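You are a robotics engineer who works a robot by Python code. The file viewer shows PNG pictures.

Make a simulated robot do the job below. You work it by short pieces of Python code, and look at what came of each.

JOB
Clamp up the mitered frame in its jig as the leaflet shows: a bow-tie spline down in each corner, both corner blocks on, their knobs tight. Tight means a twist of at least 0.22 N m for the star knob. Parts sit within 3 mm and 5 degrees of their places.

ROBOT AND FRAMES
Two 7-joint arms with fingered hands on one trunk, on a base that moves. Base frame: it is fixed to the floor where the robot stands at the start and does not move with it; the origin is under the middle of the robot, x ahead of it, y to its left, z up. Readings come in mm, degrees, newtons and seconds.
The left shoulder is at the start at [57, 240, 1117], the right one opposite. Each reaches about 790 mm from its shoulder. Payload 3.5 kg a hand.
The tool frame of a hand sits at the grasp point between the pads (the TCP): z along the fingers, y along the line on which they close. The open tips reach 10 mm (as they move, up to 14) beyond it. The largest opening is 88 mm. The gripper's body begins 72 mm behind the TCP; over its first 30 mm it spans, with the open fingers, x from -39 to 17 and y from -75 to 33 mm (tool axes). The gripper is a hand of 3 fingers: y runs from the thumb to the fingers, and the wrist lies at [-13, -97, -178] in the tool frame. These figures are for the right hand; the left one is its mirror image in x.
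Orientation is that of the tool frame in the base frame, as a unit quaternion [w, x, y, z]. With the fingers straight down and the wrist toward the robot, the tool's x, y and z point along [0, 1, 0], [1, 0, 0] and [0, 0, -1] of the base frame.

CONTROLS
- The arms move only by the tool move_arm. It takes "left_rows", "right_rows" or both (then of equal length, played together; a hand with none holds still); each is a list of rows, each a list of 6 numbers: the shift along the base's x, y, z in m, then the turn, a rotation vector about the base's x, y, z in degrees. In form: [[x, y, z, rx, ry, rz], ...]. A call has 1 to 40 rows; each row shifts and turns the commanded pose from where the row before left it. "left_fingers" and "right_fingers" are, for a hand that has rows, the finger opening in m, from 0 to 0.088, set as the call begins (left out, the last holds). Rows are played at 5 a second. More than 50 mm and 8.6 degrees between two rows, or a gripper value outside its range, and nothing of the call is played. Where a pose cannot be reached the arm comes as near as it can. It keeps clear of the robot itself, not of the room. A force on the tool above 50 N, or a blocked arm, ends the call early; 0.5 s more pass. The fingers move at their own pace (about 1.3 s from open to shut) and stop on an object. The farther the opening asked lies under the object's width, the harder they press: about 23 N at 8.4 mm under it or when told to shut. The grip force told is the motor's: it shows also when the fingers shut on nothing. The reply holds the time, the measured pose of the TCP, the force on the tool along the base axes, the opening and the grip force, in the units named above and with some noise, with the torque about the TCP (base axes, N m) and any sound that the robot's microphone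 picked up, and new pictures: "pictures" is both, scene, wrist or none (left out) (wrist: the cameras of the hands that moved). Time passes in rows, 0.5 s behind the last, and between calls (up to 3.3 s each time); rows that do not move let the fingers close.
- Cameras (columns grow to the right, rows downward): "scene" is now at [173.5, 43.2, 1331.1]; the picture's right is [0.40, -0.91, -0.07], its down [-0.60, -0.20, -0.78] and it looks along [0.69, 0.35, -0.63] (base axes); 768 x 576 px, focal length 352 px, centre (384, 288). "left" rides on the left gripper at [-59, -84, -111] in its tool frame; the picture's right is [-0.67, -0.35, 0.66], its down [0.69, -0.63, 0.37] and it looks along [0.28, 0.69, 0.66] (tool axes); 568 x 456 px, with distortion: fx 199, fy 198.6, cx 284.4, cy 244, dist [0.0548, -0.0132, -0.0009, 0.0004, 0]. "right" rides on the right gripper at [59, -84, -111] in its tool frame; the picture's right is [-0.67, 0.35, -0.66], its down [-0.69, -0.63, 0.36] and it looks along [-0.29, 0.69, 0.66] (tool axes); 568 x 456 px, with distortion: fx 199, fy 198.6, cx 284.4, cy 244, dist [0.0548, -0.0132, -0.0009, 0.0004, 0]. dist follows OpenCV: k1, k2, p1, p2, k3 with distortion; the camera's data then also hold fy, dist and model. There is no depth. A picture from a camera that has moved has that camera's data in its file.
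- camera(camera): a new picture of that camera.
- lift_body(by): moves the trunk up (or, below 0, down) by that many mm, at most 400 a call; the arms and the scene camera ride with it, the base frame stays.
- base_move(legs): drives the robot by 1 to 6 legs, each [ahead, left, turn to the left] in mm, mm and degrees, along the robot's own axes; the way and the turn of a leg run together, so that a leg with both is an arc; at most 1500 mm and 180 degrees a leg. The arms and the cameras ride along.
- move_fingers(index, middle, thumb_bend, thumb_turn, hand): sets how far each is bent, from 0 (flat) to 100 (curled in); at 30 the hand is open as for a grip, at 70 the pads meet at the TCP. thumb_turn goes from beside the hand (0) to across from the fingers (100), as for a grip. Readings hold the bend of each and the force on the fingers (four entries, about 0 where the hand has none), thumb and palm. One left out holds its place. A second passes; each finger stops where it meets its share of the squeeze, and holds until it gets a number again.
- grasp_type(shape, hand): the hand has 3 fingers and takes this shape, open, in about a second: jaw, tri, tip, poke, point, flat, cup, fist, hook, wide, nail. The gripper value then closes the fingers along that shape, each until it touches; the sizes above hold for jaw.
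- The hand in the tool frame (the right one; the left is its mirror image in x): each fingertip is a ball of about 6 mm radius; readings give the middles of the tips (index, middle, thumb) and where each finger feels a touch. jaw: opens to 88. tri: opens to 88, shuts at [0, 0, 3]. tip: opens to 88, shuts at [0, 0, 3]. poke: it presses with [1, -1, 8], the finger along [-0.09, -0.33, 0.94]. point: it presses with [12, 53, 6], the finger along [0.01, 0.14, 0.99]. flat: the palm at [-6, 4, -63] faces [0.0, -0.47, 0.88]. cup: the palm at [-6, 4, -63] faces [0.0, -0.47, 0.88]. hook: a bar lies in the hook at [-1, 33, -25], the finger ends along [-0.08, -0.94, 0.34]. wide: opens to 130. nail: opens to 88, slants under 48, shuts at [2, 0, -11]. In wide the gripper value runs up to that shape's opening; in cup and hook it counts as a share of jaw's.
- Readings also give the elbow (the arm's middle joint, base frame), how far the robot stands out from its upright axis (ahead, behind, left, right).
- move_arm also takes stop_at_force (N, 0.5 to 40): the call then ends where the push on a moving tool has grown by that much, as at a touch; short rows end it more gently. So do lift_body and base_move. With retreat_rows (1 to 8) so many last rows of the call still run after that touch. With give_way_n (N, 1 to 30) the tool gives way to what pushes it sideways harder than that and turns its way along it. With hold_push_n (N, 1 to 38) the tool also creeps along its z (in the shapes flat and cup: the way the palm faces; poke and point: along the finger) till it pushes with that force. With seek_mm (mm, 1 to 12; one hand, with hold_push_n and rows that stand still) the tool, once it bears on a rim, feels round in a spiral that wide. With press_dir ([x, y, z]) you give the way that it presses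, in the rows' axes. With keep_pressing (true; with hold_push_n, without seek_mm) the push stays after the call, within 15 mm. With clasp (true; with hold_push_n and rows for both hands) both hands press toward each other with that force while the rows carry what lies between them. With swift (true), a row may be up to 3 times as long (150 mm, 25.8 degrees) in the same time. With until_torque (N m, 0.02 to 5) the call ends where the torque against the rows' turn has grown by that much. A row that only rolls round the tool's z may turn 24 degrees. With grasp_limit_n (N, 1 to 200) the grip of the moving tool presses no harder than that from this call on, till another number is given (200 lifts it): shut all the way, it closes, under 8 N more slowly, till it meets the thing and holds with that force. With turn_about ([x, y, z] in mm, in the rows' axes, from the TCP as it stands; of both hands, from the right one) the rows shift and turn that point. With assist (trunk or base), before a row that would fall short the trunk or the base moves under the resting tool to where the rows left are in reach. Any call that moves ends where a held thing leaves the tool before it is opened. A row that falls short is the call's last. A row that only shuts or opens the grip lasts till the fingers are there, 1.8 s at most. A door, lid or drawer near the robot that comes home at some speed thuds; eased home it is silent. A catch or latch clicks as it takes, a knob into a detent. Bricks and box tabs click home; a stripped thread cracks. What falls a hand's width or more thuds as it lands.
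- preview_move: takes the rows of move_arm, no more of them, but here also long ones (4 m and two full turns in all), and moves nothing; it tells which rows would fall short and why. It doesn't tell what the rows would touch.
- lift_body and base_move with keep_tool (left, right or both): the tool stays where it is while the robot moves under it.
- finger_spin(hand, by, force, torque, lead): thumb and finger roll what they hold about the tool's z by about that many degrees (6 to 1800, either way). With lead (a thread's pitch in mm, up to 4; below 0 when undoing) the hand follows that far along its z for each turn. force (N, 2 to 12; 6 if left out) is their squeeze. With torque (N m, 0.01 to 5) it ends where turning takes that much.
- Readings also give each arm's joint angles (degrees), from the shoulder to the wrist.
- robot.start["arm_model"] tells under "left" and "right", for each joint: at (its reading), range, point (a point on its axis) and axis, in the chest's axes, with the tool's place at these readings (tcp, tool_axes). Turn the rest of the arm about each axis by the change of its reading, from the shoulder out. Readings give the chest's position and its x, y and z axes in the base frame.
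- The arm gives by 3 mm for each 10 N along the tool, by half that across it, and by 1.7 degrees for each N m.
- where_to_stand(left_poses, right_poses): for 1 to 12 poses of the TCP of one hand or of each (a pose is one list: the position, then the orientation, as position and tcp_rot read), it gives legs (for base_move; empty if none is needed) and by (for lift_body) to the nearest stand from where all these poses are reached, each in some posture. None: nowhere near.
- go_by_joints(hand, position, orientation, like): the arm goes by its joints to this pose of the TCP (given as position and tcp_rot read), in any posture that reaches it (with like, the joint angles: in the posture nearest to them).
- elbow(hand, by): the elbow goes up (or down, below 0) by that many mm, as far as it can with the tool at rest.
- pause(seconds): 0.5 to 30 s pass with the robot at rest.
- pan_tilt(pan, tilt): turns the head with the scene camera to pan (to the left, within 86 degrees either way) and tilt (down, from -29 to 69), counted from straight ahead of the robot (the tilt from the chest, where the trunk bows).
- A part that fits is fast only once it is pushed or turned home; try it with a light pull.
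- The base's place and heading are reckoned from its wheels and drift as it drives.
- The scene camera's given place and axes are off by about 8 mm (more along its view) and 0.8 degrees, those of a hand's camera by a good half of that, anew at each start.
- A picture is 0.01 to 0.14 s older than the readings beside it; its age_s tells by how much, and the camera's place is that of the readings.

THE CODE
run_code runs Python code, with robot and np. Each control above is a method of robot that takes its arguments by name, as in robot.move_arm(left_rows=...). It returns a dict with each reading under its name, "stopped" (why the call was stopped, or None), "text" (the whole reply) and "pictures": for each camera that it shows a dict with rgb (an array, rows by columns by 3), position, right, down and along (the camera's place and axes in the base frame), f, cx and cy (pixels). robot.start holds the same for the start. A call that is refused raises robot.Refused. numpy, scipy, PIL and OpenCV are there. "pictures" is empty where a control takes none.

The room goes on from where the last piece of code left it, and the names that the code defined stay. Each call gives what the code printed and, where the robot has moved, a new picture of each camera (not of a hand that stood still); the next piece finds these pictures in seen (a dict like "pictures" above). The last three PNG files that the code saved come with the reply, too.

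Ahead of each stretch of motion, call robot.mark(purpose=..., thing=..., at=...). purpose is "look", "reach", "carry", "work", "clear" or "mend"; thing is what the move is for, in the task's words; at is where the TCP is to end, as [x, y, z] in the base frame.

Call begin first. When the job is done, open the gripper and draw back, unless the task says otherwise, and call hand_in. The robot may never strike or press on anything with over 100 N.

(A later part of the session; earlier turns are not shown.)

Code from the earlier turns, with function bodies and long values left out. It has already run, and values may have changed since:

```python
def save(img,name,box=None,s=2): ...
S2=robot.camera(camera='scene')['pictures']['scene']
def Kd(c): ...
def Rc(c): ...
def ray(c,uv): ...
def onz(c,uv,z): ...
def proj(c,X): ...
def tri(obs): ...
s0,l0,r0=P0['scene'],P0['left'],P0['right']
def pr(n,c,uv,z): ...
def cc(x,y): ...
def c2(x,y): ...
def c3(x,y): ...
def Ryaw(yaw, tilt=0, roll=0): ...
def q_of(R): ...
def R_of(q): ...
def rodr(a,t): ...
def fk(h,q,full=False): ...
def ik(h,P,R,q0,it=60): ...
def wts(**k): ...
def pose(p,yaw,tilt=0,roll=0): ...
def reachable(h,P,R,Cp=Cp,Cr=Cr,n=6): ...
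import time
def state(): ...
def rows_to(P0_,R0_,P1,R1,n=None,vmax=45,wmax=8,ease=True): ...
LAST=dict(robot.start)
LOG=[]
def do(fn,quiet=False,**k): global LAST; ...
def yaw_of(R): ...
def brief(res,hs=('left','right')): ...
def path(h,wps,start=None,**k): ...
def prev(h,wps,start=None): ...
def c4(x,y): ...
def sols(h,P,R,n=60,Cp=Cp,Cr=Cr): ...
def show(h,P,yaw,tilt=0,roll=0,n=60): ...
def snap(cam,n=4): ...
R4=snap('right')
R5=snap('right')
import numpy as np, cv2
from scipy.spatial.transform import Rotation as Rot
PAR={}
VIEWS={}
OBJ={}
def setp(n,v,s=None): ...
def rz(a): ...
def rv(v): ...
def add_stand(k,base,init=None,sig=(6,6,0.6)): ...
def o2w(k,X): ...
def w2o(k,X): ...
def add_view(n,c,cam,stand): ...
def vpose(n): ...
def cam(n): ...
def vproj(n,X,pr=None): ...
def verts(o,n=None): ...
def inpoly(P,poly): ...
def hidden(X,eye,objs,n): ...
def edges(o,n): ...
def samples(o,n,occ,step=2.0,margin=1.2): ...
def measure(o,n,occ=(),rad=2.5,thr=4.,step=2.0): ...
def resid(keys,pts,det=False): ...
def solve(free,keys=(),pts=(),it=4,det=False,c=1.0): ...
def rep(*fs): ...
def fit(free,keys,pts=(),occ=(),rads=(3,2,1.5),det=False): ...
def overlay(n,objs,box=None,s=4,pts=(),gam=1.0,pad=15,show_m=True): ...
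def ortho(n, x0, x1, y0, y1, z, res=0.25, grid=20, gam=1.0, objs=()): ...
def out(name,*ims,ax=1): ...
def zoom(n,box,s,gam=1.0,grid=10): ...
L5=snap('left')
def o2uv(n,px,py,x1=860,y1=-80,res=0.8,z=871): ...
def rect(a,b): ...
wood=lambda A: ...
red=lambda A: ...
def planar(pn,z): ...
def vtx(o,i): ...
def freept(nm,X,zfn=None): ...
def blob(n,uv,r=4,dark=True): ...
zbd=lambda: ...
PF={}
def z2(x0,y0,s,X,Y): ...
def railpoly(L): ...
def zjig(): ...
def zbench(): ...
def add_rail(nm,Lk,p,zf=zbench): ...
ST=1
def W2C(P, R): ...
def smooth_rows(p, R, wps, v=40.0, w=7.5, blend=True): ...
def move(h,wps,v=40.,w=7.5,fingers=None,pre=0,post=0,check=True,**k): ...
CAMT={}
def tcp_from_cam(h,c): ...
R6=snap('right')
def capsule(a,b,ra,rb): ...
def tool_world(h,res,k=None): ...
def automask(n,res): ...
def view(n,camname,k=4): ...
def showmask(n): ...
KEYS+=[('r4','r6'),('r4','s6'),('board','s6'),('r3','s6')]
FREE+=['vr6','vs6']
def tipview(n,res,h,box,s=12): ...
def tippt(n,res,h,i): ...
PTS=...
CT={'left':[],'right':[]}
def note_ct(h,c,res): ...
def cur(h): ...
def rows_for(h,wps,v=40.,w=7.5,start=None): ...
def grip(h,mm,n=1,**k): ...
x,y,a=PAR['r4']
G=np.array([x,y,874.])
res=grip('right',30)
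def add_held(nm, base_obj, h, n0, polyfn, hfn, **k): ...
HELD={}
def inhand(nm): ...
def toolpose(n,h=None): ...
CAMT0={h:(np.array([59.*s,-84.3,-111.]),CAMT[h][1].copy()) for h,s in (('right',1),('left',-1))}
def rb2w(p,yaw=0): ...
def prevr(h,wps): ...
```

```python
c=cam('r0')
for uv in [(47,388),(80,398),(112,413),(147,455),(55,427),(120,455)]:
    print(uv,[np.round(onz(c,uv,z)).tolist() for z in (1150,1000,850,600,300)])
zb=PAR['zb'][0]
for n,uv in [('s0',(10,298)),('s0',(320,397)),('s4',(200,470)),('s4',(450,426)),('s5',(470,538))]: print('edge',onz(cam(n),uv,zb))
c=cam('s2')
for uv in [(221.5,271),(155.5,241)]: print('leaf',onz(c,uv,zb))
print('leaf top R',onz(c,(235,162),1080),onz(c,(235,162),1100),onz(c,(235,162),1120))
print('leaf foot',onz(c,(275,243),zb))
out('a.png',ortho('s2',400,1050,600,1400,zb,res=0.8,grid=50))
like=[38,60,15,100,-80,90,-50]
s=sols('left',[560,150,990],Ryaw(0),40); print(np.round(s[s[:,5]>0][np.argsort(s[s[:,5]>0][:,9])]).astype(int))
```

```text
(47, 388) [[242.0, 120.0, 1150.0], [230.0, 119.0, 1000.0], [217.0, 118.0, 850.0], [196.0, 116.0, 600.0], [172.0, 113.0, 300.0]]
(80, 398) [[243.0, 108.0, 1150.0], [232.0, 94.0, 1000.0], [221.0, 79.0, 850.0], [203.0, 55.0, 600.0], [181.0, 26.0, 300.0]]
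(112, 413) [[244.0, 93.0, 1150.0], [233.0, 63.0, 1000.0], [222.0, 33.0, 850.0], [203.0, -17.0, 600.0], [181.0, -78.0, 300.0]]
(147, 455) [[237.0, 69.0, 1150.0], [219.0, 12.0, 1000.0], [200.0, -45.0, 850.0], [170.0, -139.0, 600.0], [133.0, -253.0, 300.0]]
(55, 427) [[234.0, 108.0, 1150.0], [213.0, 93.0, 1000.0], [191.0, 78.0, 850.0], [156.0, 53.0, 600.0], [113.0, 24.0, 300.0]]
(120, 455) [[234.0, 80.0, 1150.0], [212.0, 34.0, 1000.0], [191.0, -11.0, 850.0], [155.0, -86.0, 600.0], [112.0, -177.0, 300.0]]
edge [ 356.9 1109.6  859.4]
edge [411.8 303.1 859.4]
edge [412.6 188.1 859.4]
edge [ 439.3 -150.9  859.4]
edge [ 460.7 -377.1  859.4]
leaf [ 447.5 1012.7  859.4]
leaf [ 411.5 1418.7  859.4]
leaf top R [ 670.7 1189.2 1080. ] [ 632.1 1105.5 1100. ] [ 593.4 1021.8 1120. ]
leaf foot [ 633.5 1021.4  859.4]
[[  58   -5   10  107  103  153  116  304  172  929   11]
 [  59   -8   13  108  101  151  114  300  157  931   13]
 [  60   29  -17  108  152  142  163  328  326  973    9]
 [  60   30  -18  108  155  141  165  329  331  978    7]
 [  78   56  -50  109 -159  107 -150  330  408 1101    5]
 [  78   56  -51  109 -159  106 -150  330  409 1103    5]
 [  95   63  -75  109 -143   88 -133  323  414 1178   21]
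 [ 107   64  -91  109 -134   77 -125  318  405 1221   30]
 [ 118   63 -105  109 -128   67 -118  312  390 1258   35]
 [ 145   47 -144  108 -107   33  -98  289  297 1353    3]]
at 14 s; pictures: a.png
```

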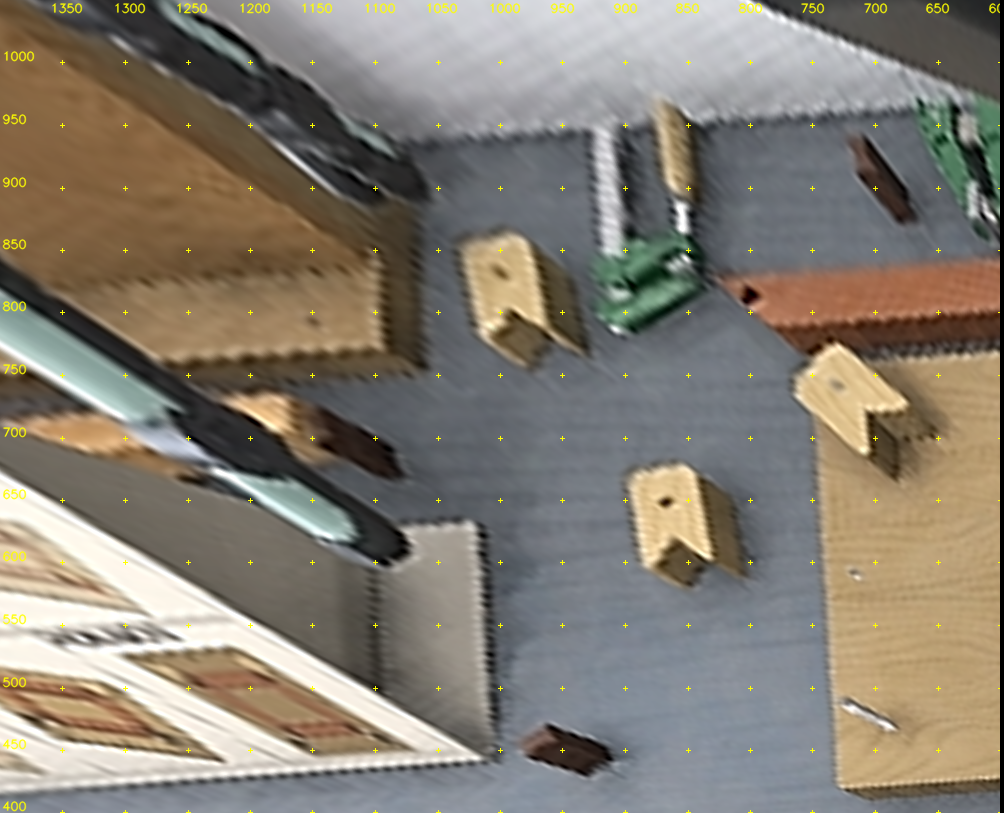

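```python
q=np.array([39,55,10,112,98,-129,68.]); pr_,Rr=fk('right',q); print(pr_)
import itertools
for sg in itertools.product([1,-1],repeat=4):
    ql=q*np.array([1,1,sg[0],1,sg[1],sg[2],sg[3]]); pl,Rl=fk('left',ql)
    if np.linalg.norm(pl*[1,-1,1]-pr_)<30: print(sg,pl)
show('left',[560,150,990],0,n=60); show('left',[635,153,872],0); show('left',[505,20,890],0); show('right',[560,-150,990],0)
```

```text
[ 498.3 -375.5  -25.8]
(1, 1, 1, 1) [498.2 371.8 -24.6]
left [560, 150, 990] 0 30
    [ 58  -5  10 107 103 154 116 304 173 929  10]
    [ 58  -6  11 107 102 153 115 303 167 930  11]
    [  77   55  -49  109 -161  108 -151  330  407 1095    3]
    [  80   57  -54  109 -157  104 -147  329  411 1113    7]
    [ 134   57 -127  109 -117   50 -107  301  350 1313   20]
    [  58   -5   10  107   52 -154   65  304  172  929   10]
    [  59   -8   13  108   46 -151   60  300  156  931   13]
    [  78   56  -50  109   88 -107   98  330  408 1101   35]
    [ 106   64  -89  109   89  -78   98  318  406 1216   35]
    [ 145   47 -144  108   90  -33   99  289  297 1353    3]
left [635, 153, 872] 0 36
    [ 53  -3  10  85 137 107 150 289 190 909  20]
    [ 53  15 -10  85 157 107 169 304 272 921   3]
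    [ 60 -19  34  86 123  99 136 281 110 935   4]
    [ 124  -20  144   86  103   45  110  311   35 1167    3]
    [ 109   48 -116   87 -127   47 -110  361  335 1200   31]
    [  52    3    4   85   32 -108   44  293  215  908   26]
    [  54   20  -15   85   49 -105   61  308  290  931   43]
    [  89   51  -85   87   74  -66   88  353  373 1124   57]
    [ 124  -20  144   86  -54  -45  -47  311   35 1167    3]
    [ 124   35 -144   86   80  -24  102  361  262 1255    3]
left [505, 20, 890] 0 28
    [ 43  -7 -20 107 116 135 157 242 167 876  15]
    [  58   20  -41  108  148  133 -169  318  274  940    3]
    [  96   40  -87  109 -158   94 -110  377  309 1139    6]
    [ 103   40  -95  109 -152   87 -103  377  300 1170   12]
    [ 144   14 -144  108 -124   31  -50  307  131 1318    3]
    [  41  -12  -16  107   29 -132   70  227  144  874   11]
    [  44   -5  -21  107   39 -136   79  245  172  877   18]
    [  39  -20  -11  107   18 -127   58  208  111  878    3]
    [  39  -20  -11  107   18 -127   58  207  110  878    3]
    [  82   37  -71  109   77 -108  123  369  317 1073   35]
right [560, -150, 990] 0 26
    [  58   -6   12  107  101  152  115  302 -163  930   12]
    [  60  -14   19  108   98  146  112  294 -129  938    9]
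    [  77   55  -49  109 -161  108 -151  330 -407 1096    3]
    [  81   58  -55  109 -155  102 -146  329 -412 1119    9]
    [ 145   47 -144  108 -107   33  -98  289 -297 1353    3]
    [  58   -1    7  107   58 -155   71  307 -189  928    9]
    [  62  -17   22  108   29 -143   43  290 -112  944    6]
    [  86   60  -62  109   89  -97   98  327 -414 1141   35]
    [ 137   55 -132  109   89  -46   99  298 -338 1325   15]
    [ 145   47 -144  108   90  -33   99  289 -297 1353    3]
at 14 s; pictures: none, as the robot has not moved
```

```python
def rbw(p,yaw=0,**k):   # robot-relative pose -> world
    bx,by,bh=LAST['robot x, y, heading']; return o2w(ST,np.array([bx,by,0])+rz(bh)@np.array(p,float)), rz(PAR['st%s'%ST][2])@Ryaw(yaw+bh,**k)
def resample(rows,n):
    # stretch a row list to n rows (same path)
    P=np.vstack([np.zeros(3),np.cumsum(np.array(rows)[:,:3],0)]); Rs=[np.eye(3)]
    for r_ in rows: Rs.append(Rot.from_rotvec(r_[3:],degrees=True).as_matrix()@Rs[-1])
    from scipy.spatial.transform import Slerp
    s=np.linspace(0,len(rows),n+1); Pi=np.stack([np.interp(s,np.arange(len(P)),P[:,i]) for i in range(3)],1)
    Ri=Slerp(np.arange(len(P)),Rot.from_matrix(Rs))(s)
    return [[float(a) for a in np.r_[Pi[i+1]-Pi[i],(Ri[i+1]*Ri[i].inv()).as_rotvec(degrees=True)]] for i in range(n)]
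def move2(lw,rw,lf=None,rf=None,v=40.,w=7.5,check=True,lpre=0,rpre=0,**k):
    L=rows_for('left',lw,v,w); Rr=rows_for('right',rw,v,w); n=max(len(L)+lpre,len(Rr)+rpre)
    L=[[0.]*6]*lpre+resample(L,n-lpre); Rr=[[0.]*6]*rpre+resample(Rr,n-rpre)
    if check:
        pv=robot.preview_move(left_rows=L,right_rows=Rr)['text']
        if 'every row is in reach' not in pv or 'short' in pv: print('NOT MOVED:',pv); return None
    a=dict(left_rows=L,right_rows=Rr)
    if lf is not None: a['left_fingers']=lf/1000
    if rf is not None: a['right_fingers']=rf/1000
    return do('move_arm',**a,**k)
robot.mark(purpose="carry",thing="short frame rail",at=[600,410,890])
P,R=tool_world('right',LAST)
res=move2([rbw([560,170,1010],0)],[(P+[0,0,25],R),(P+[-20,0,80],R),(P+[-80,15,115],rz(20)@R),rbw([430,-300,1000],90)],lf=60)
if res:
    print(res['left_joint angles'],res['left_elbow'],res['right_joint angles'],res['right_elbow'],res['stands out'],res['right_finger forces'])
    view('r8','right'); fit(['h4r'],[('h4r','r8')],rads=(3,2,1.5),det=True); rep('h4r'); out('a.png',overlay('r8',['h4r'],s=800,gam=0.8))
```

```text
t 18.6 stopped None base [149.8, -255.7, 3.6] chest [175.9, -255.0, 1122.1]
  left [698.9, -52.7, 1010.8] yaw 3.6 z [-0.0, 0.003, -1.0] F [-0.4, 0.6, 0.5] T [-0.01, 0.02, 0.0] w 62.2 g 0.1
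  right [598.2, -528.4, 998.9] yaw 93.8 z [0.002, 0.0, -1.0] F [-0.3, -0.6, -1.3] T [0.01, 0.01, -0.02] w 34.7 g 12.8
  >> ["left joints allow a turn about the tool's z of: [120.0, -100.0]", "right joints allow a turn about the tool's z of: [140.0, -20.0]"]
[73.5, 56.2, -40.3, 110.2, 92.3, -114.6, 96.8] [448.0, 181.3, 1091.0] [41.9, 72.9, -8.2, 105.5, 151.1, -113.5, -13.6] [383.0, -749.8, 1061.3] [618.0, 259.0, 490.0, 581.0] [6.9, 5.4, 0.1, 0.0, 12.1, 0.1]
   h4r r8 249 rms 0.40 med 0.15
h4r [0.31, 1.21, -0.02, -0.62, -1.67, 0.44] +- [0.12, 0.08, 0.13, 0.14, 0.2, 0.1]
at 19 s; pictures: scene, right, left, a.png
```

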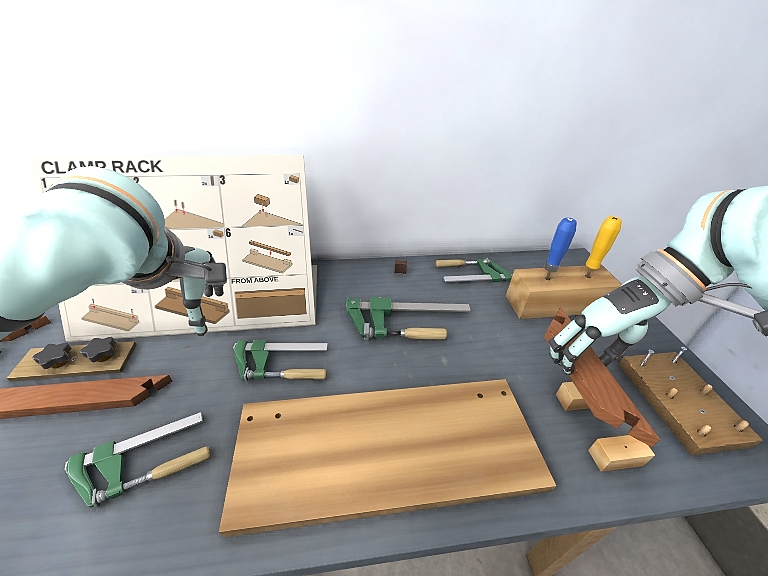

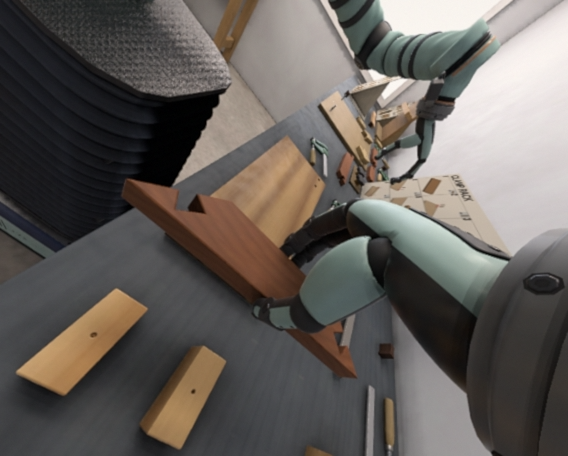

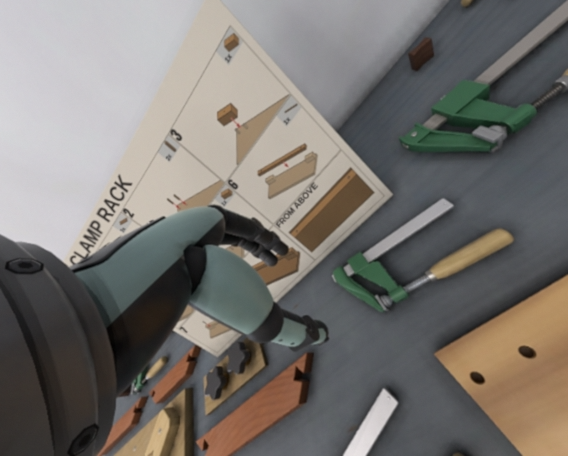

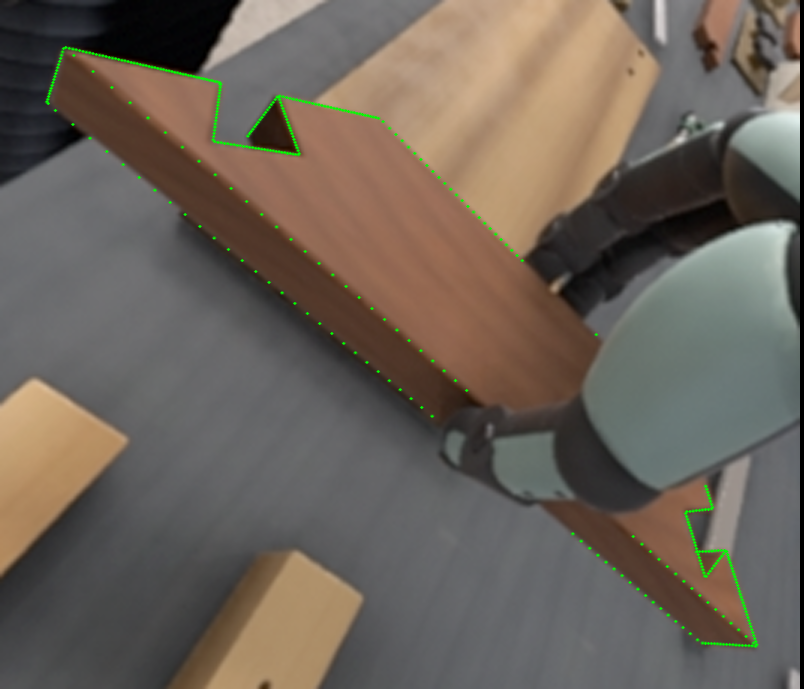

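```python
c=cam('r8')
for uv in [(231,82),(216,108),(196,145),(176,180)]:
    v=ray(c,uv); o=c['position']; print([np.round(o+v*(yy-o[1])/v[1]-[150,-256,0]).tolist() for yy in (-330,-256,-180)])
view('l8','left')
def drive_to(xy,hd,**k):
    bx,by,bh=LAST['robot x, y, heading']; t=w2o(ST,[xy[0],xy[1],0]); dh=hd-PAR['st%s'%ST][2]-bh
    d=rz(-(bh+dh/2))@(t-[bx,by,0])
    if abs(dh)>1: d=d*np.radians(dh/2)/np.sin(np.radians(dh/2))
    print('leg',d[:2],dh)
    res=do('base_move',legs=[[float(d[0]),float(d[1]),float(dh)]],**k); new_stand(); return res
def new_stand():
    global ST
    b=LAST['robot x, y, heading']; w=o2w(ST,[b[0],b[1],0]); a=PAR['st%s'%ST][2]
    ST+=1; add_stand(ST,b,init=[w[0]-b[0],w[1]-b[1],a],sig=(10,10,1))
drive_to([171,476],3.72)
robot.mark(purpose="look",thing="jig and leaflet",at=LAST['left_position'])
res=do('pan_tilt',pan=5,tilt=42); print(res['head pan, tilt'])
view('s9','scene'); view('l9','left'); view('r9','right')
out('a.png',overlay('s9',['jig','r1','r2','r3'],box=[0,0,768,576],s=2))
```

```text
[[265.0, -74.0, 960.0], [231.0, 0.0, 922.0], [196.0, 76.0, 883.0]]
[[263.0, -74.0, 917.0], [229.0, 0.0, 868.0], [194.0, 76.0, 818.0]]
[[263.0, -74.0, 839.0], [229.0, 0.0, 770.0], [193.0, 76.0, 700.0]]
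[[261.0, -74.0, 732.0], [227.0, 0.0, 636.0], [191.0, 76.0, 537.0]]
leg [ 67.3 729.9] 0.09532183081405465
t 23.1 stopped None base [176.8, 478.8, 3.7] chest [202.4, 481.4, 1120.4]
  left [723.4, 688.7, 1010.4] yaw 4.1 z [0.0, 0.0, -1.0] F [1.2, 0.0, -0.1] T [-0.01, 0.02, -0.02] w 62.2 g 0.1
  right [627.3, 210.9, 999.3] yaw 94.1 z [0.002, 0.0, -1.0] F [-0.1, -0.9, -1.2] T [0.03, 0.01, 0.03] w 34.7 g 12.9
t 24.2 stopped None base [176.8, 478.7, 3.7] chest [203.6, 480.5, 1120.7]
  left [723.1, 688.6, 1011.0] yaw 4.1 z [0.0, 0.0, -1.0] F [-1.0, -0.4, 0.4] T [0.0, 0.02, -0.01] w 62.2 g 0.0
  right [626.8, 210.7, 999.4] yaw 94.1 z [0.002, 0.0, -1.0] F [-0.7, 0.1, -0.9] T [-0.03, 0.02, 0.05] w 34.7 g 13.1
[5.1, 41.9]
at 24 s; pictures: scene, right, left, a.png
```

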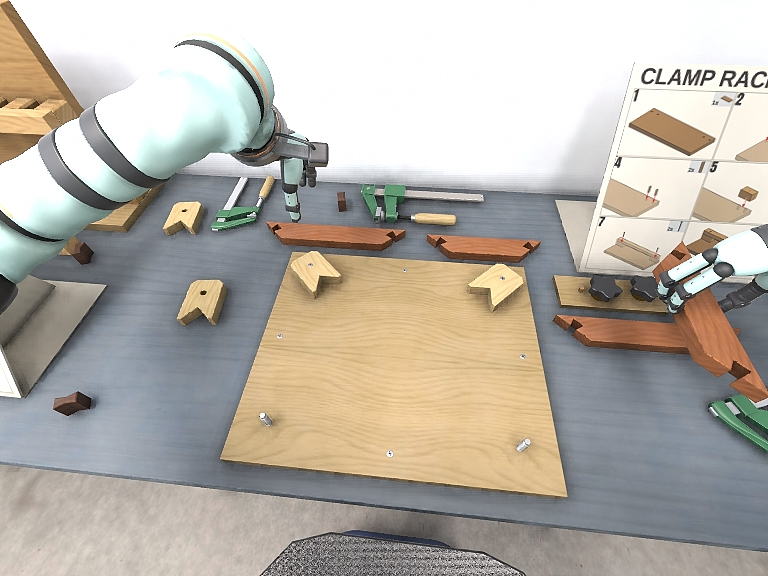

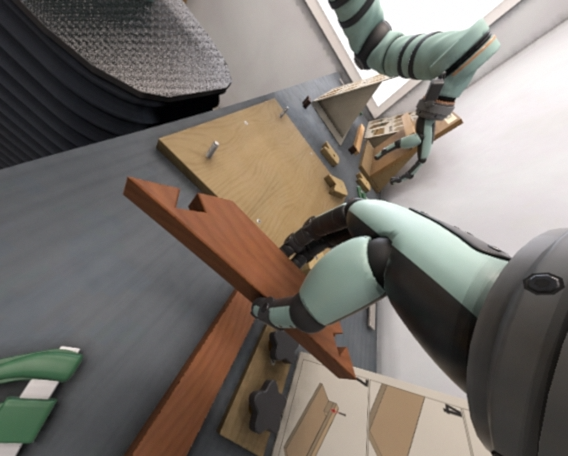

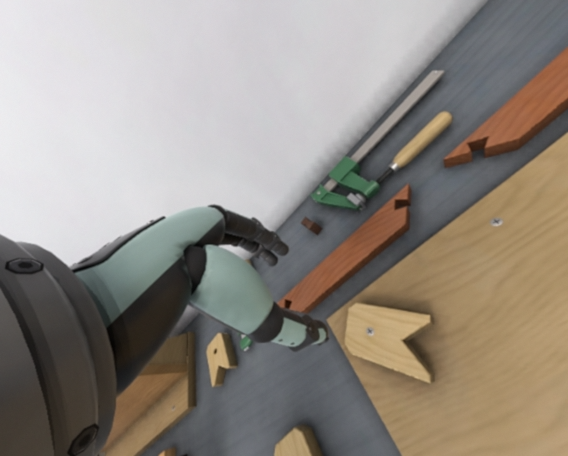

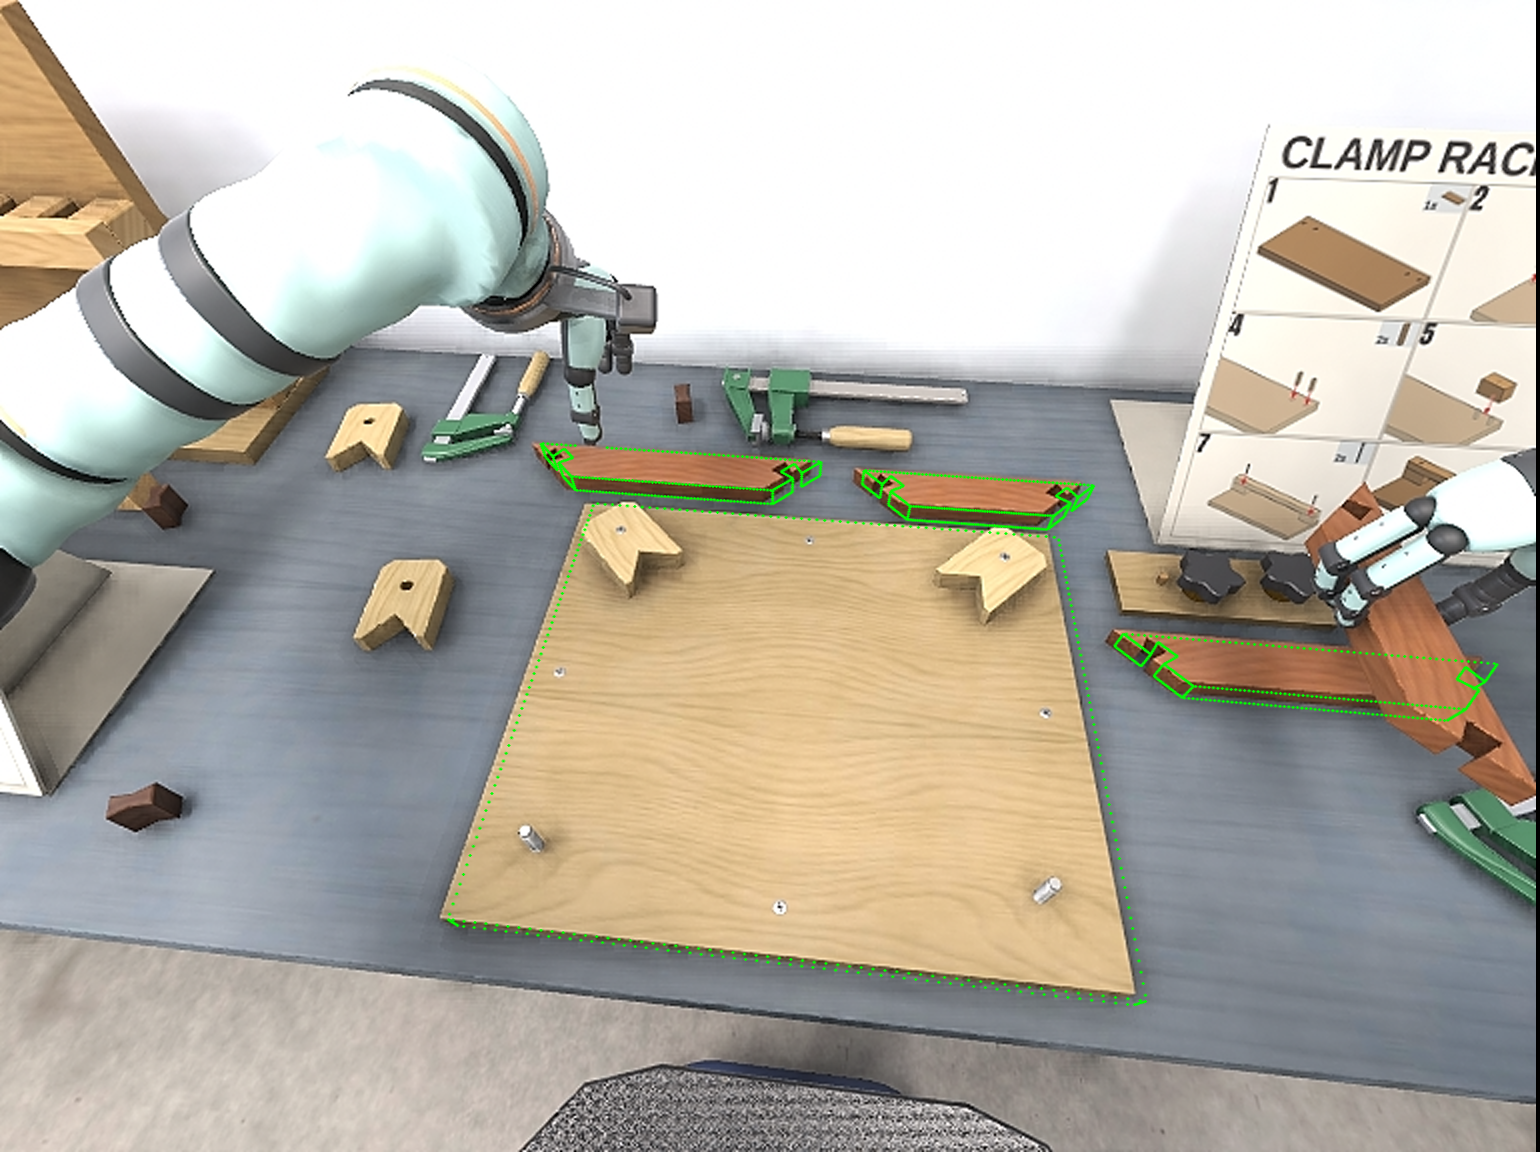

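```python
print(ST)
pj=[(PF['jNL'],'s9',z2(0,0,2,440,917),1,'a'),(PF['jNR'],'s9',z2(0,0,2,1134,994),1,'a'),(PF['jFR'],'s9',z2(0,0,2,1049,535),1,'a'),(PF['jFL'],'s9',z2(0,0,2,585,503),1,'a')]
solve(['st2'],(),pj,it=3,c=3,det=True); rep('st2')
VIEWS['s9']['mask'].append([(640,245),(690,235),(768,300),(768,410),(700,385),(650,280)])
VIEWS['r9']['mask'].append([(120,172),(240,195),(300,260),(365,330),(362,385),(325,380),(120,205)])
K9=[('jig','s9'),('jig','l9'),('jig','r9'),('r1','s9'),('r1','l9'),('r2','s9'),('r2','l9'),('r3','s9'),('r3','r9'),('r3','l8'),('board','l8'),('board','r8')]
VIEWS['r8']['mask'].append(VIEWS['r9']['mask'][-1])
KEYS+=K9; FREE+=['st2','vs9','vl9','vr9','vl8','vr8']
t=time.time()
fit([f for f in FREE if f[0]!='v'],KEYS,PTS,occ=['jig'],rads=(3,2))
fit(FREE,KEYS,PTS,occ=['jig'],rads=(1.5,)); resid(K9,(),True); print(time.time()-t)
rep('mright','mscene','mleft','st1','st2','zb','jig','jigD','r1','r2','r3','W','T','Ll','Ls','sock','vs9','vl9','vr9')
print('chest corner',tri([(cam('s9'),(331,533)),(cam('r9'),(231,84))]),tri([(cam('s9'),(485,552)),(cam('r9'),(225,92))]))
out('a.png',ortho('l9',650,770,610,760,894,res=0.2,grid=10),ortho('s9',650,770,610,760,894,res=0.2,grid=10))
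out('b.png',ortho('s9',660,780,330,480,894,res=0.2,grid=10),ortho('s9',570,690,760,910,877,res=0.2,grid=10))
```

```text
2
   pt a s9 [-0.6  0.1]
   pt a s9 [0.5 0.1]
   pt a s9 [-0.2 -0.4]
   pt a s9 [ 0.3 -0.4]
st2 [-0.8, -5.03, -0.28] +- [0.63, 1.25, 0.15]
   jig s9 302 rms 0.30 med 0.14
   jig l9 62 rms 0.07 med 0.05
   jig r9 144 rms 0.22 med 0.07
   r1 s9 204 rms 0.23 med 0.12
   r1 l9 231 rms 0.15 med 0.09
   r2 s9 176 rms 0.27 med 0.12
   r2 l9 163 rms 0.18 med 0.11
   r3 s9 169 rms 0.20 med 0.14
   r3 r9 120 rms 0.21 med 0.15
   r3 l8 202 rms 0.17 med 0.11
   board l8 40 rms 0.09 med 0.05
   board r8 97 rms 0.13 med 0.06
8.982219457626343
mright [-0.54, 2.18, 3.84, -0.24, 0.41, -0.1] +- [0.47, 0.38, 0.63, 0.06, 0.06, 0.06]
mscene [-8.63, -7.24, -2.64, -0.43, -0.26, -1.16] +- [0.47, 0.55, 0.59, 0.04, 0.05, 0.04]
mleft [0.42, -1.74, 2.22, -0.11, 0.26, 0.15] +- [0.49, 0.48, 0.7, 0.08, 0.07, 0.05]
st1 [0.99, -0.96, -0.01] +- [0.46, 0.57, 0.04]
st2 [-1.34, -4.5, -0.38] +- [0.56, 0.65, 0.05]
zb [859.79] +- [0.68]
jig [586.86, 523.39, 3.85] +- [0.78, 0.64, 0.06]
jigD [329.52, 389.43, 17.13] +- [0.36, 0.42, 0.17]
r1 [792.93, 671.52, 3.93] +- [1.0, 0.81, 0.08]
r2 [804.03, 403.35, 4.18] +- [0.83, 0.65, 0.1]
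r3 [664.96, 169.14, 3.94] +- [0.61, 0.48, 0.06]
W [39.8] +- [0.07]
T [17.17] +- [0.12]
Ll [259.23] +- [0.3]
Ls [199.4] +- [0.3]
sock [28.11, 5.03, 7.87, 13.22] +- [0.1, 0.1, 0.16, 0.11]
vs9 [0.03, -0.21, 0.02, 0.02, 0.01, 0.02] +- [0.36, 0.34, 0.31, 0.04, 0.04, 0.04]
vl9 [0.2, 0.12, -0.01, -0.04, 0.05, -0.0] +- [0.27, 0.28, 0.27, 0.07, 0.07, 0.05]
vr9 [0.21, -0.09, -0.11, 0.03, 0.04, 0.02] +- [0.27, 0.28, 0.27, 0.05, 0.06, 0.07]
chest corner (array([365.2, 563.1, 875.5]), [array([-0.7, -3.6]), array([-1.5, -1.2])]) (array([396.3, 428.1, 925.3]), [array([-13.1, -37.3]), array([-17.8, -17.9])])
at 24 s; pictures: a.png, b.png
```

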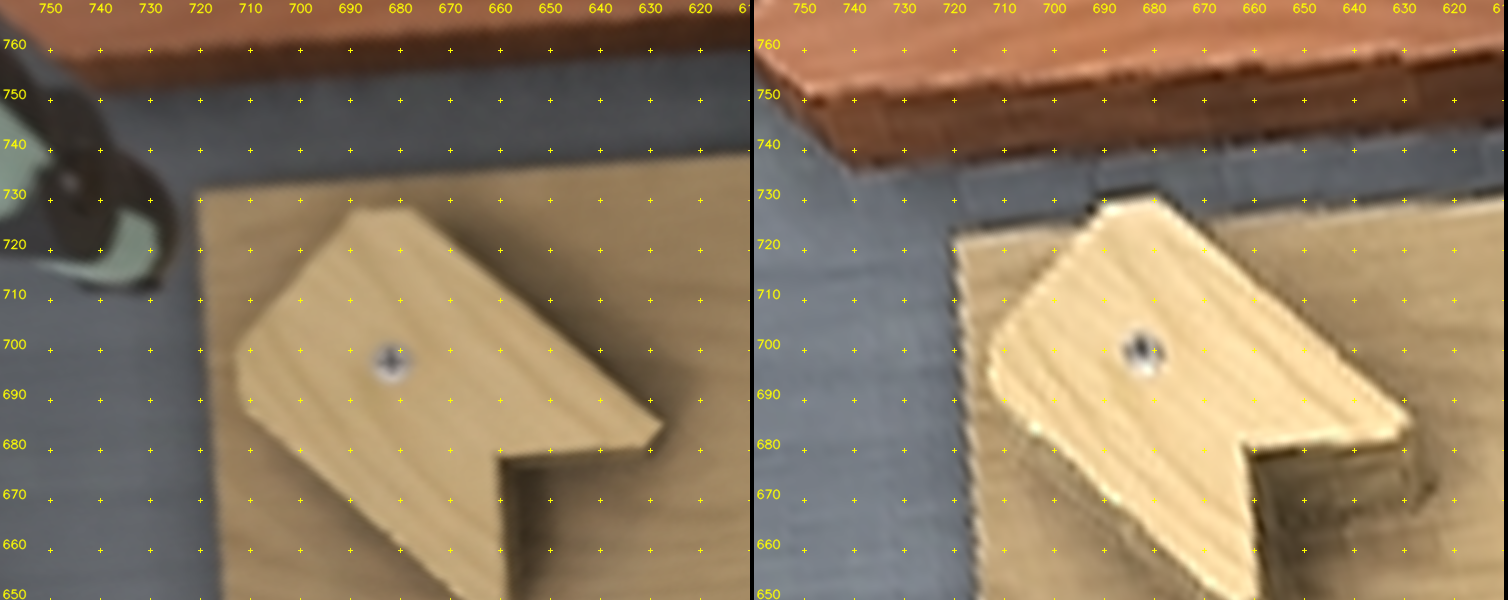

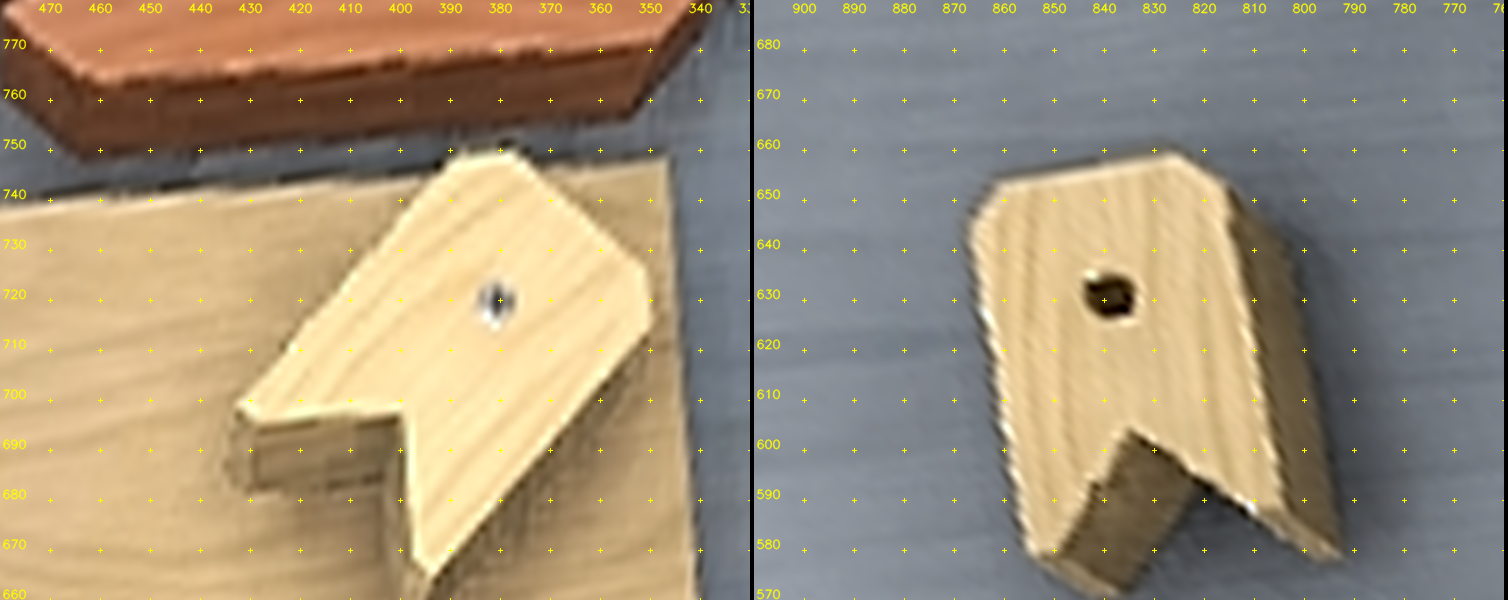

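```python
setp('blk',[21,52,53,8.5],3); setp('blkH',19.5,3); setp('hole',28,3)
def blkpoly():
    n,w,L,c=PAR['blk']; e=np.array([[-n,n],[-n,w/2],[L-c,w/2],[L,w/2-c]]); return np.vstack([[[0,0]],e,(e*[1,-1])[::-1]])
def add_blk(nm,p,zf):
    setp(nm,p,20); OBJ[nm]=dict(fn=lambda n:(blkpoly(),PAR['blkH'][0],*planar(nm,zf())),col=wood,wbot=0.3)
add_blk('bL',[677.5,660,48.85],zjig); add_blk('bR',[695.5,400,-41.15],zjig); add_blk('bA',[602,833,9],zbench); add_blk('bB',[770,950,9],zbench)
out('a.png',ortho('s9',740,850,890,1020,879,res=0.25,grid=10,objs=['bB']),ortho('s9',410,480,890,970,885,res=0.15,grid=10))
out('b.png',zoom('s9',[45,380,100,425],12,gam=0.6),zoom('s9',[55,228,105,273],12,gam=0.6))
out('c.png',zoom('l9',[292,208,332,243],14,gam=0.6),zoom('s9',[325,183,360,218],14,gam=0.6),zoom('l8',[400,28,445,78],10,gam=0.6))
```

```text
at 24 s; pictures: a.png, b.png, c.png
```

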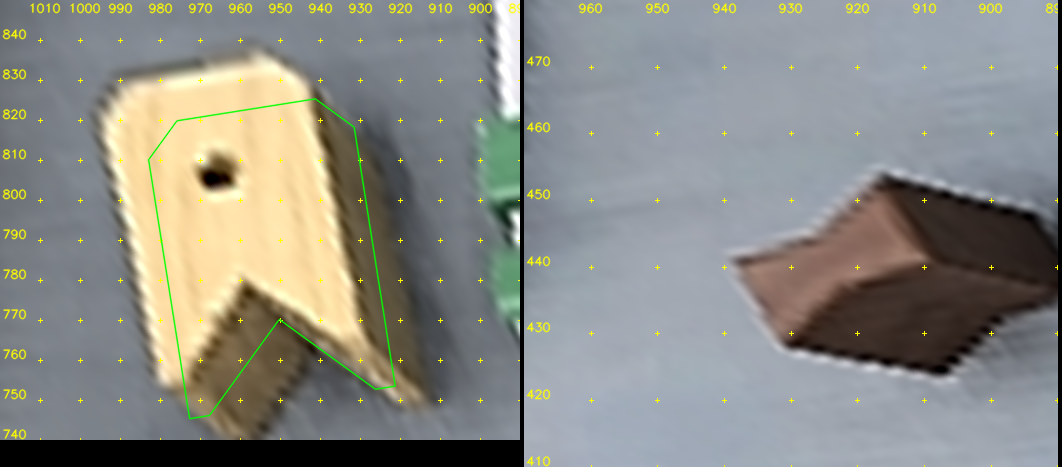

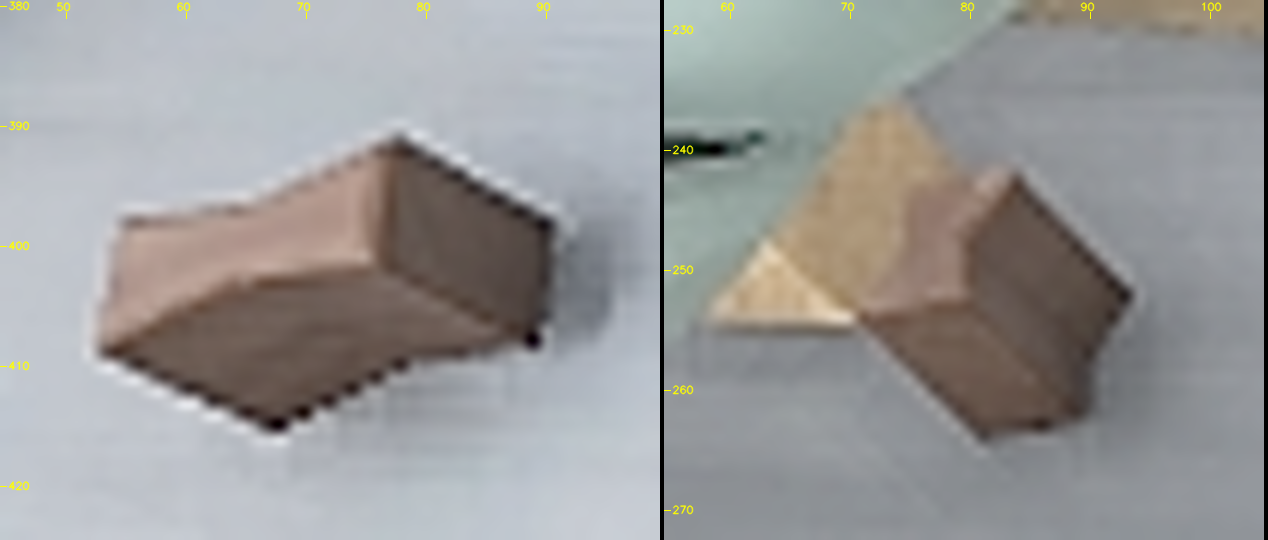

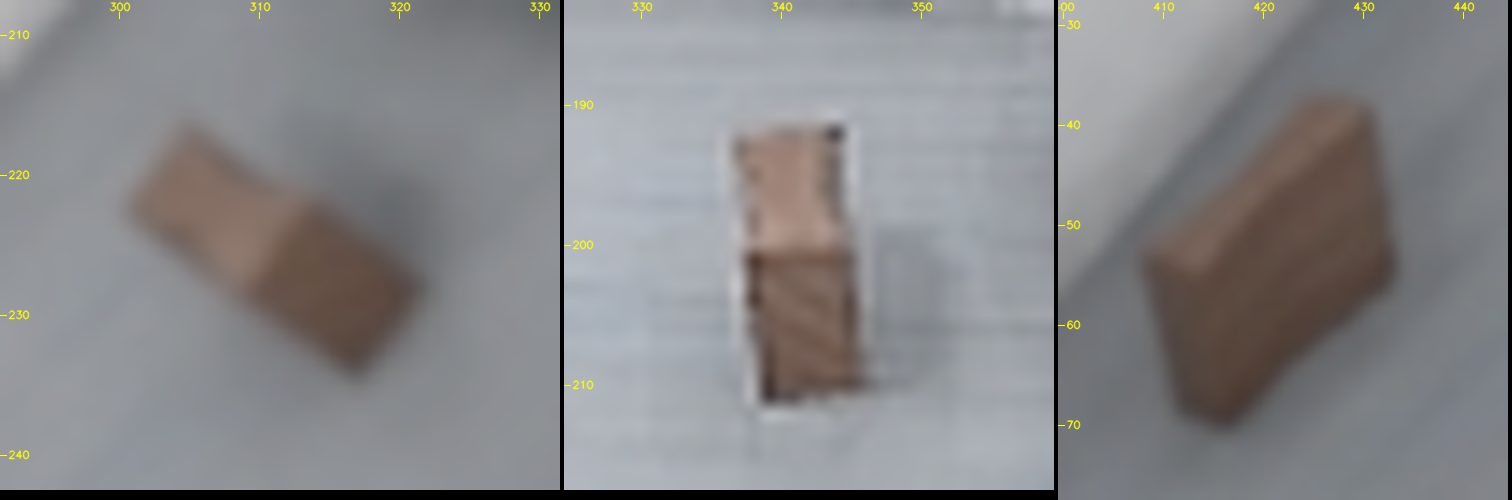

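```python
PAR['bB'][:]=[778.5,959,10]
setp('spl',[12.5,7.2,4.5],1); setp('splH',26,3)
def splpoly():
    l,b,a=PAR['spl']; return np.array([[l,b],[0,a],[-l,b],[-l,-b],[0,-a],[l,-b]])
brown=lambda A:(A[:,0]>1.12*A[:,2])
def add_spl(nm,p,zf=zbench):
    setp(nm,p,20); OBJ[nm]=dict(fn=lambda n:(splpoly(),PAR['splH'][0],*planar(nm,zf())),col=brown,wbot=0.7,novert=(1,4))
zt=zbench()+26
def spl_init(n,uvs):
    X=np.array([onz(cam(n),uv,zt) for uv in uvs]); c=X.mean(0); U,S_,Vt=np.linalg.svd((X-c)[:,:2]); print(c,S_)
    return [c[0],c[1],np.degrees(np.arctan(Vt[0,1]/Vt[0,0]))]
add_spl('sA',spl_init('s9',[(54.5,397.5),(52.7,408.7),(76,401.7),(77.5,390.8)]))
add_spl('sB',spl_init('s9',[(70.5,254),(80.3,252.5),(84,241.5),(75,243)]))
add_spl('sC',spl_init('l9',[(300.5,222.5),(305,216.3),(314,221.7),(309.3,228.6)]))
add_spl('sD',spl_init('l8',[(407.5,52.5),(413,55),(431,38),(425,37)]))
K9b=[('bL','l9'),('bL','s9'),('bL','s0'),('bL','s2'),('bR','s9'),('bR','s4'),('bR','s2'),('bR','r0'),('bA','s9'),('bA','s2'),('bA','l9'),('bB','s9'),('bB','s2'),('bB','l9'),
 ('sA','s9'),('sA','s2'),('sA','s0'),('sB','s9'),('sB','s0'),('sC','s9'),('sC','l9'),('sC','s4'),('sD','l8'),('sD','r5'),('sD','r6'),('sD','s5')]
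F2=['bL','bR','bA','bB','blk','blkH','sA','sB','sC','sD','spl','splH']
fit(F2,K9b,rads=(3,2,1.5),det=True); rep(*F2)
out('a.png',overlay('l9',['bL'],s=500),overlay('s9',['bR'],s=500),overlay('s9',['bA'],s=500))
out('b.png',*[overlay(n,[o],s=300,gam=0.6,pad=6) for o,n in [('sA','s9'),('sB','s9'),('sC','l9'),('sD','r6'),('sD','l8')]])
```

```text
[440.9 922.9 885.8] [25.8 15.1]
[ 680.5 1090.   885.8] [27.  14.7]
[884.7 677.1 885.8] [25.9 13.3]
[ 974.9 -348.8  885.8] [25.1 14.9]
   bL l9 171 rms 0.28 med 0.12
   bL s9 97 rms 0.46 med 0.22
   bL s0 40 rms 0.30 med 0.17
   bL s2 39 rms 0.35 med 0.16
   bR s9 104 rms 0.30 med 0.15
   bR s4 102 rms 0.30 med 0.17
   bR s2 70 rms 0.39 med 0.15
   bR r0 75 rms 0.34 med 0.14
   bA s9 114 rms 0.39 med 0.19
   bA s2 43 rms 0.42 med 0.23
   bA l9 43 rms 0.67 med 0.13
   bB s9 74 rms 0.42 med 0.13
   bB s2 36 rms 0.39 med 0.15
   bB l9 81 rms 0.40 med 0.18
   sA s9 58 rms 0.23 med 0.14
   sA s2 17 rms 0.14 med 0.13
   sA s0 22 rms 0.22 med 0.18
   sB s0 15 rms 0.45 med 0.13
   sC s9 25 rms 0.36 med 0.11
   sC l9 28 rms 0.38 med 0.11
   sC s4 30 rms 0.34 med 0.12
   sD l8 43 rms 0.29 med 0.15
   sD r5 31 rms 0.36 med 0.28
   sD r6 59 rms 0.24 med 0.12
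   sD s5 14 rms 0.23 med 0.17
bL [678.45, 660.06, 48.92] +- [0.08, 0.09, 0.13]
bR [695.78, 399.99, -40.79] +- [0.18, 0.13, 0.25]
bA [602.57, 831.82, 10.34] +- [0.16, 0.17, 0.27]
bB [779.72, 958.44, 12.71] +- [0.24, 0.25, 0.37]
blk [20.3, 51.93, 53.31, 8.07] +- [0.13, 0.1, 0.15, 0.22]
blkH [19.46] +- [0.14]
sA [440.74, 922.86, -60.14] +- [0.13, 0.25, 0.83]
sB [679.69, 1088.84, 23.2] +- [1.23, 2.19, 5.33]
sC [884.65, 677.57, 16.66] +- [0.35, 0.22, 0.79]
sD [973.16, -347.61, 81.35] +- [0.18, 0.12, 0.89]
spl [12.71, 7.43, 4.4] +- [0.12, 0.11, 0.27]
splH [26.75] +- [0.15]
at 24 s; pictures: a.png, b.png
```

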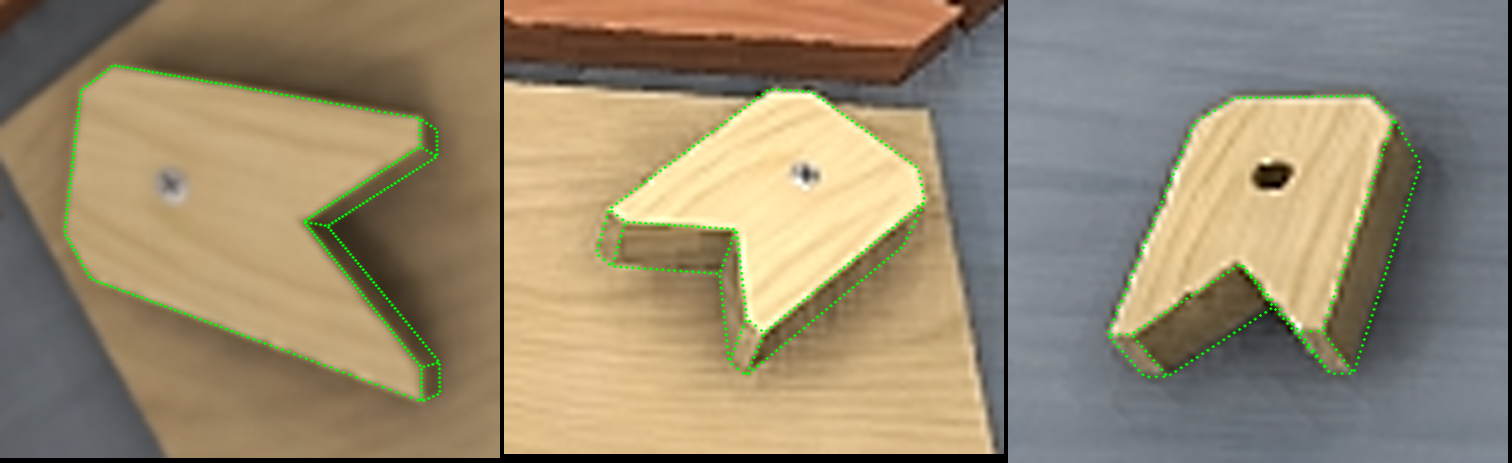

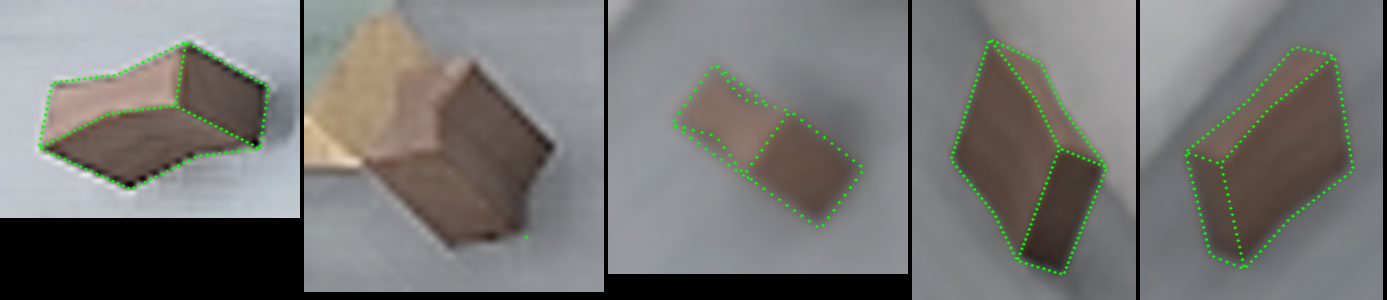

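```python
def rectify(c,quad,W=1000,H=720):
    # quad: TL,TR,BR,BL in pixels
    K,d=Kd(c); q=cv2.undistortPoints(np.array(quad,float).reshape(-1,1,2),K,d).reshape(-1,2)
    Hm=cv2.getPerspectiveTransform(np.float32([[0,0],[W,0],[W,H],[0,H]]),np.float32(q))
    X,Y=np.meshgrid(np.arange(W),np.arange(H)); p=np.c_[X.ravel(),Y.ravel(),np.ones(X.size)]@Hm.T; p/=p[:,2:]
    u=cv2.projectPoints(p,np.zeros(3),np.zeros(3),K,d)[0].reshape(H,W,2).astype(np.float32)
    return cv2.remap(c['rgb'],u[...,0],u[...,1],cv2.INTER_LANCZOS4)
quad=[z2(145,140,8,150,82),z2(145,140,8,725,178),z2(145,140,8,610,1060),z2(145,140,8,80,797)]
out('a.png',rectify(S2,quad))
# the same plane seen in the other start pictures
c=cam('s2'); BR=onz(c,quad[2],zbench()); BL=onz(c,quad[3],zbench()); 
e=(BL-BR)/np.linalg.norm(BL-BR); v=ray(c,quad[1]); TR=c['position']+v*((BR-c['position'])@e)/(v@e); TL=TR+(BL-BR); print(TL,TR,BR,BL)
def planeview(n,W=1000,H=720):
    X,Y=np.meshgrid(np.arange(W)/W,np.arange(H)/H); P=TL+X.ravel()[:,None]*(TR-TL)+Y.ravel()[:,None]*(BL-TL)
    u=vproj(n,P).reshape(H,W,2).astype(np.float32); return cv2.remap(VIEWS[n]['c']['rgb'],u[...,0],u[...,1],cv2.INTER_LANCZOS4)
out('b.png',planeview('s0')[:,380:],planeview('l0')[:,300:])
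```

```text
[ 563.7 1449.5 1121.8] [ 592.  1019.3 1121.8] [ 442.9 1009.5  859.8] [ 414.5 1439.7  859.8]
at 24 s; pictures: a.png, b.png
```

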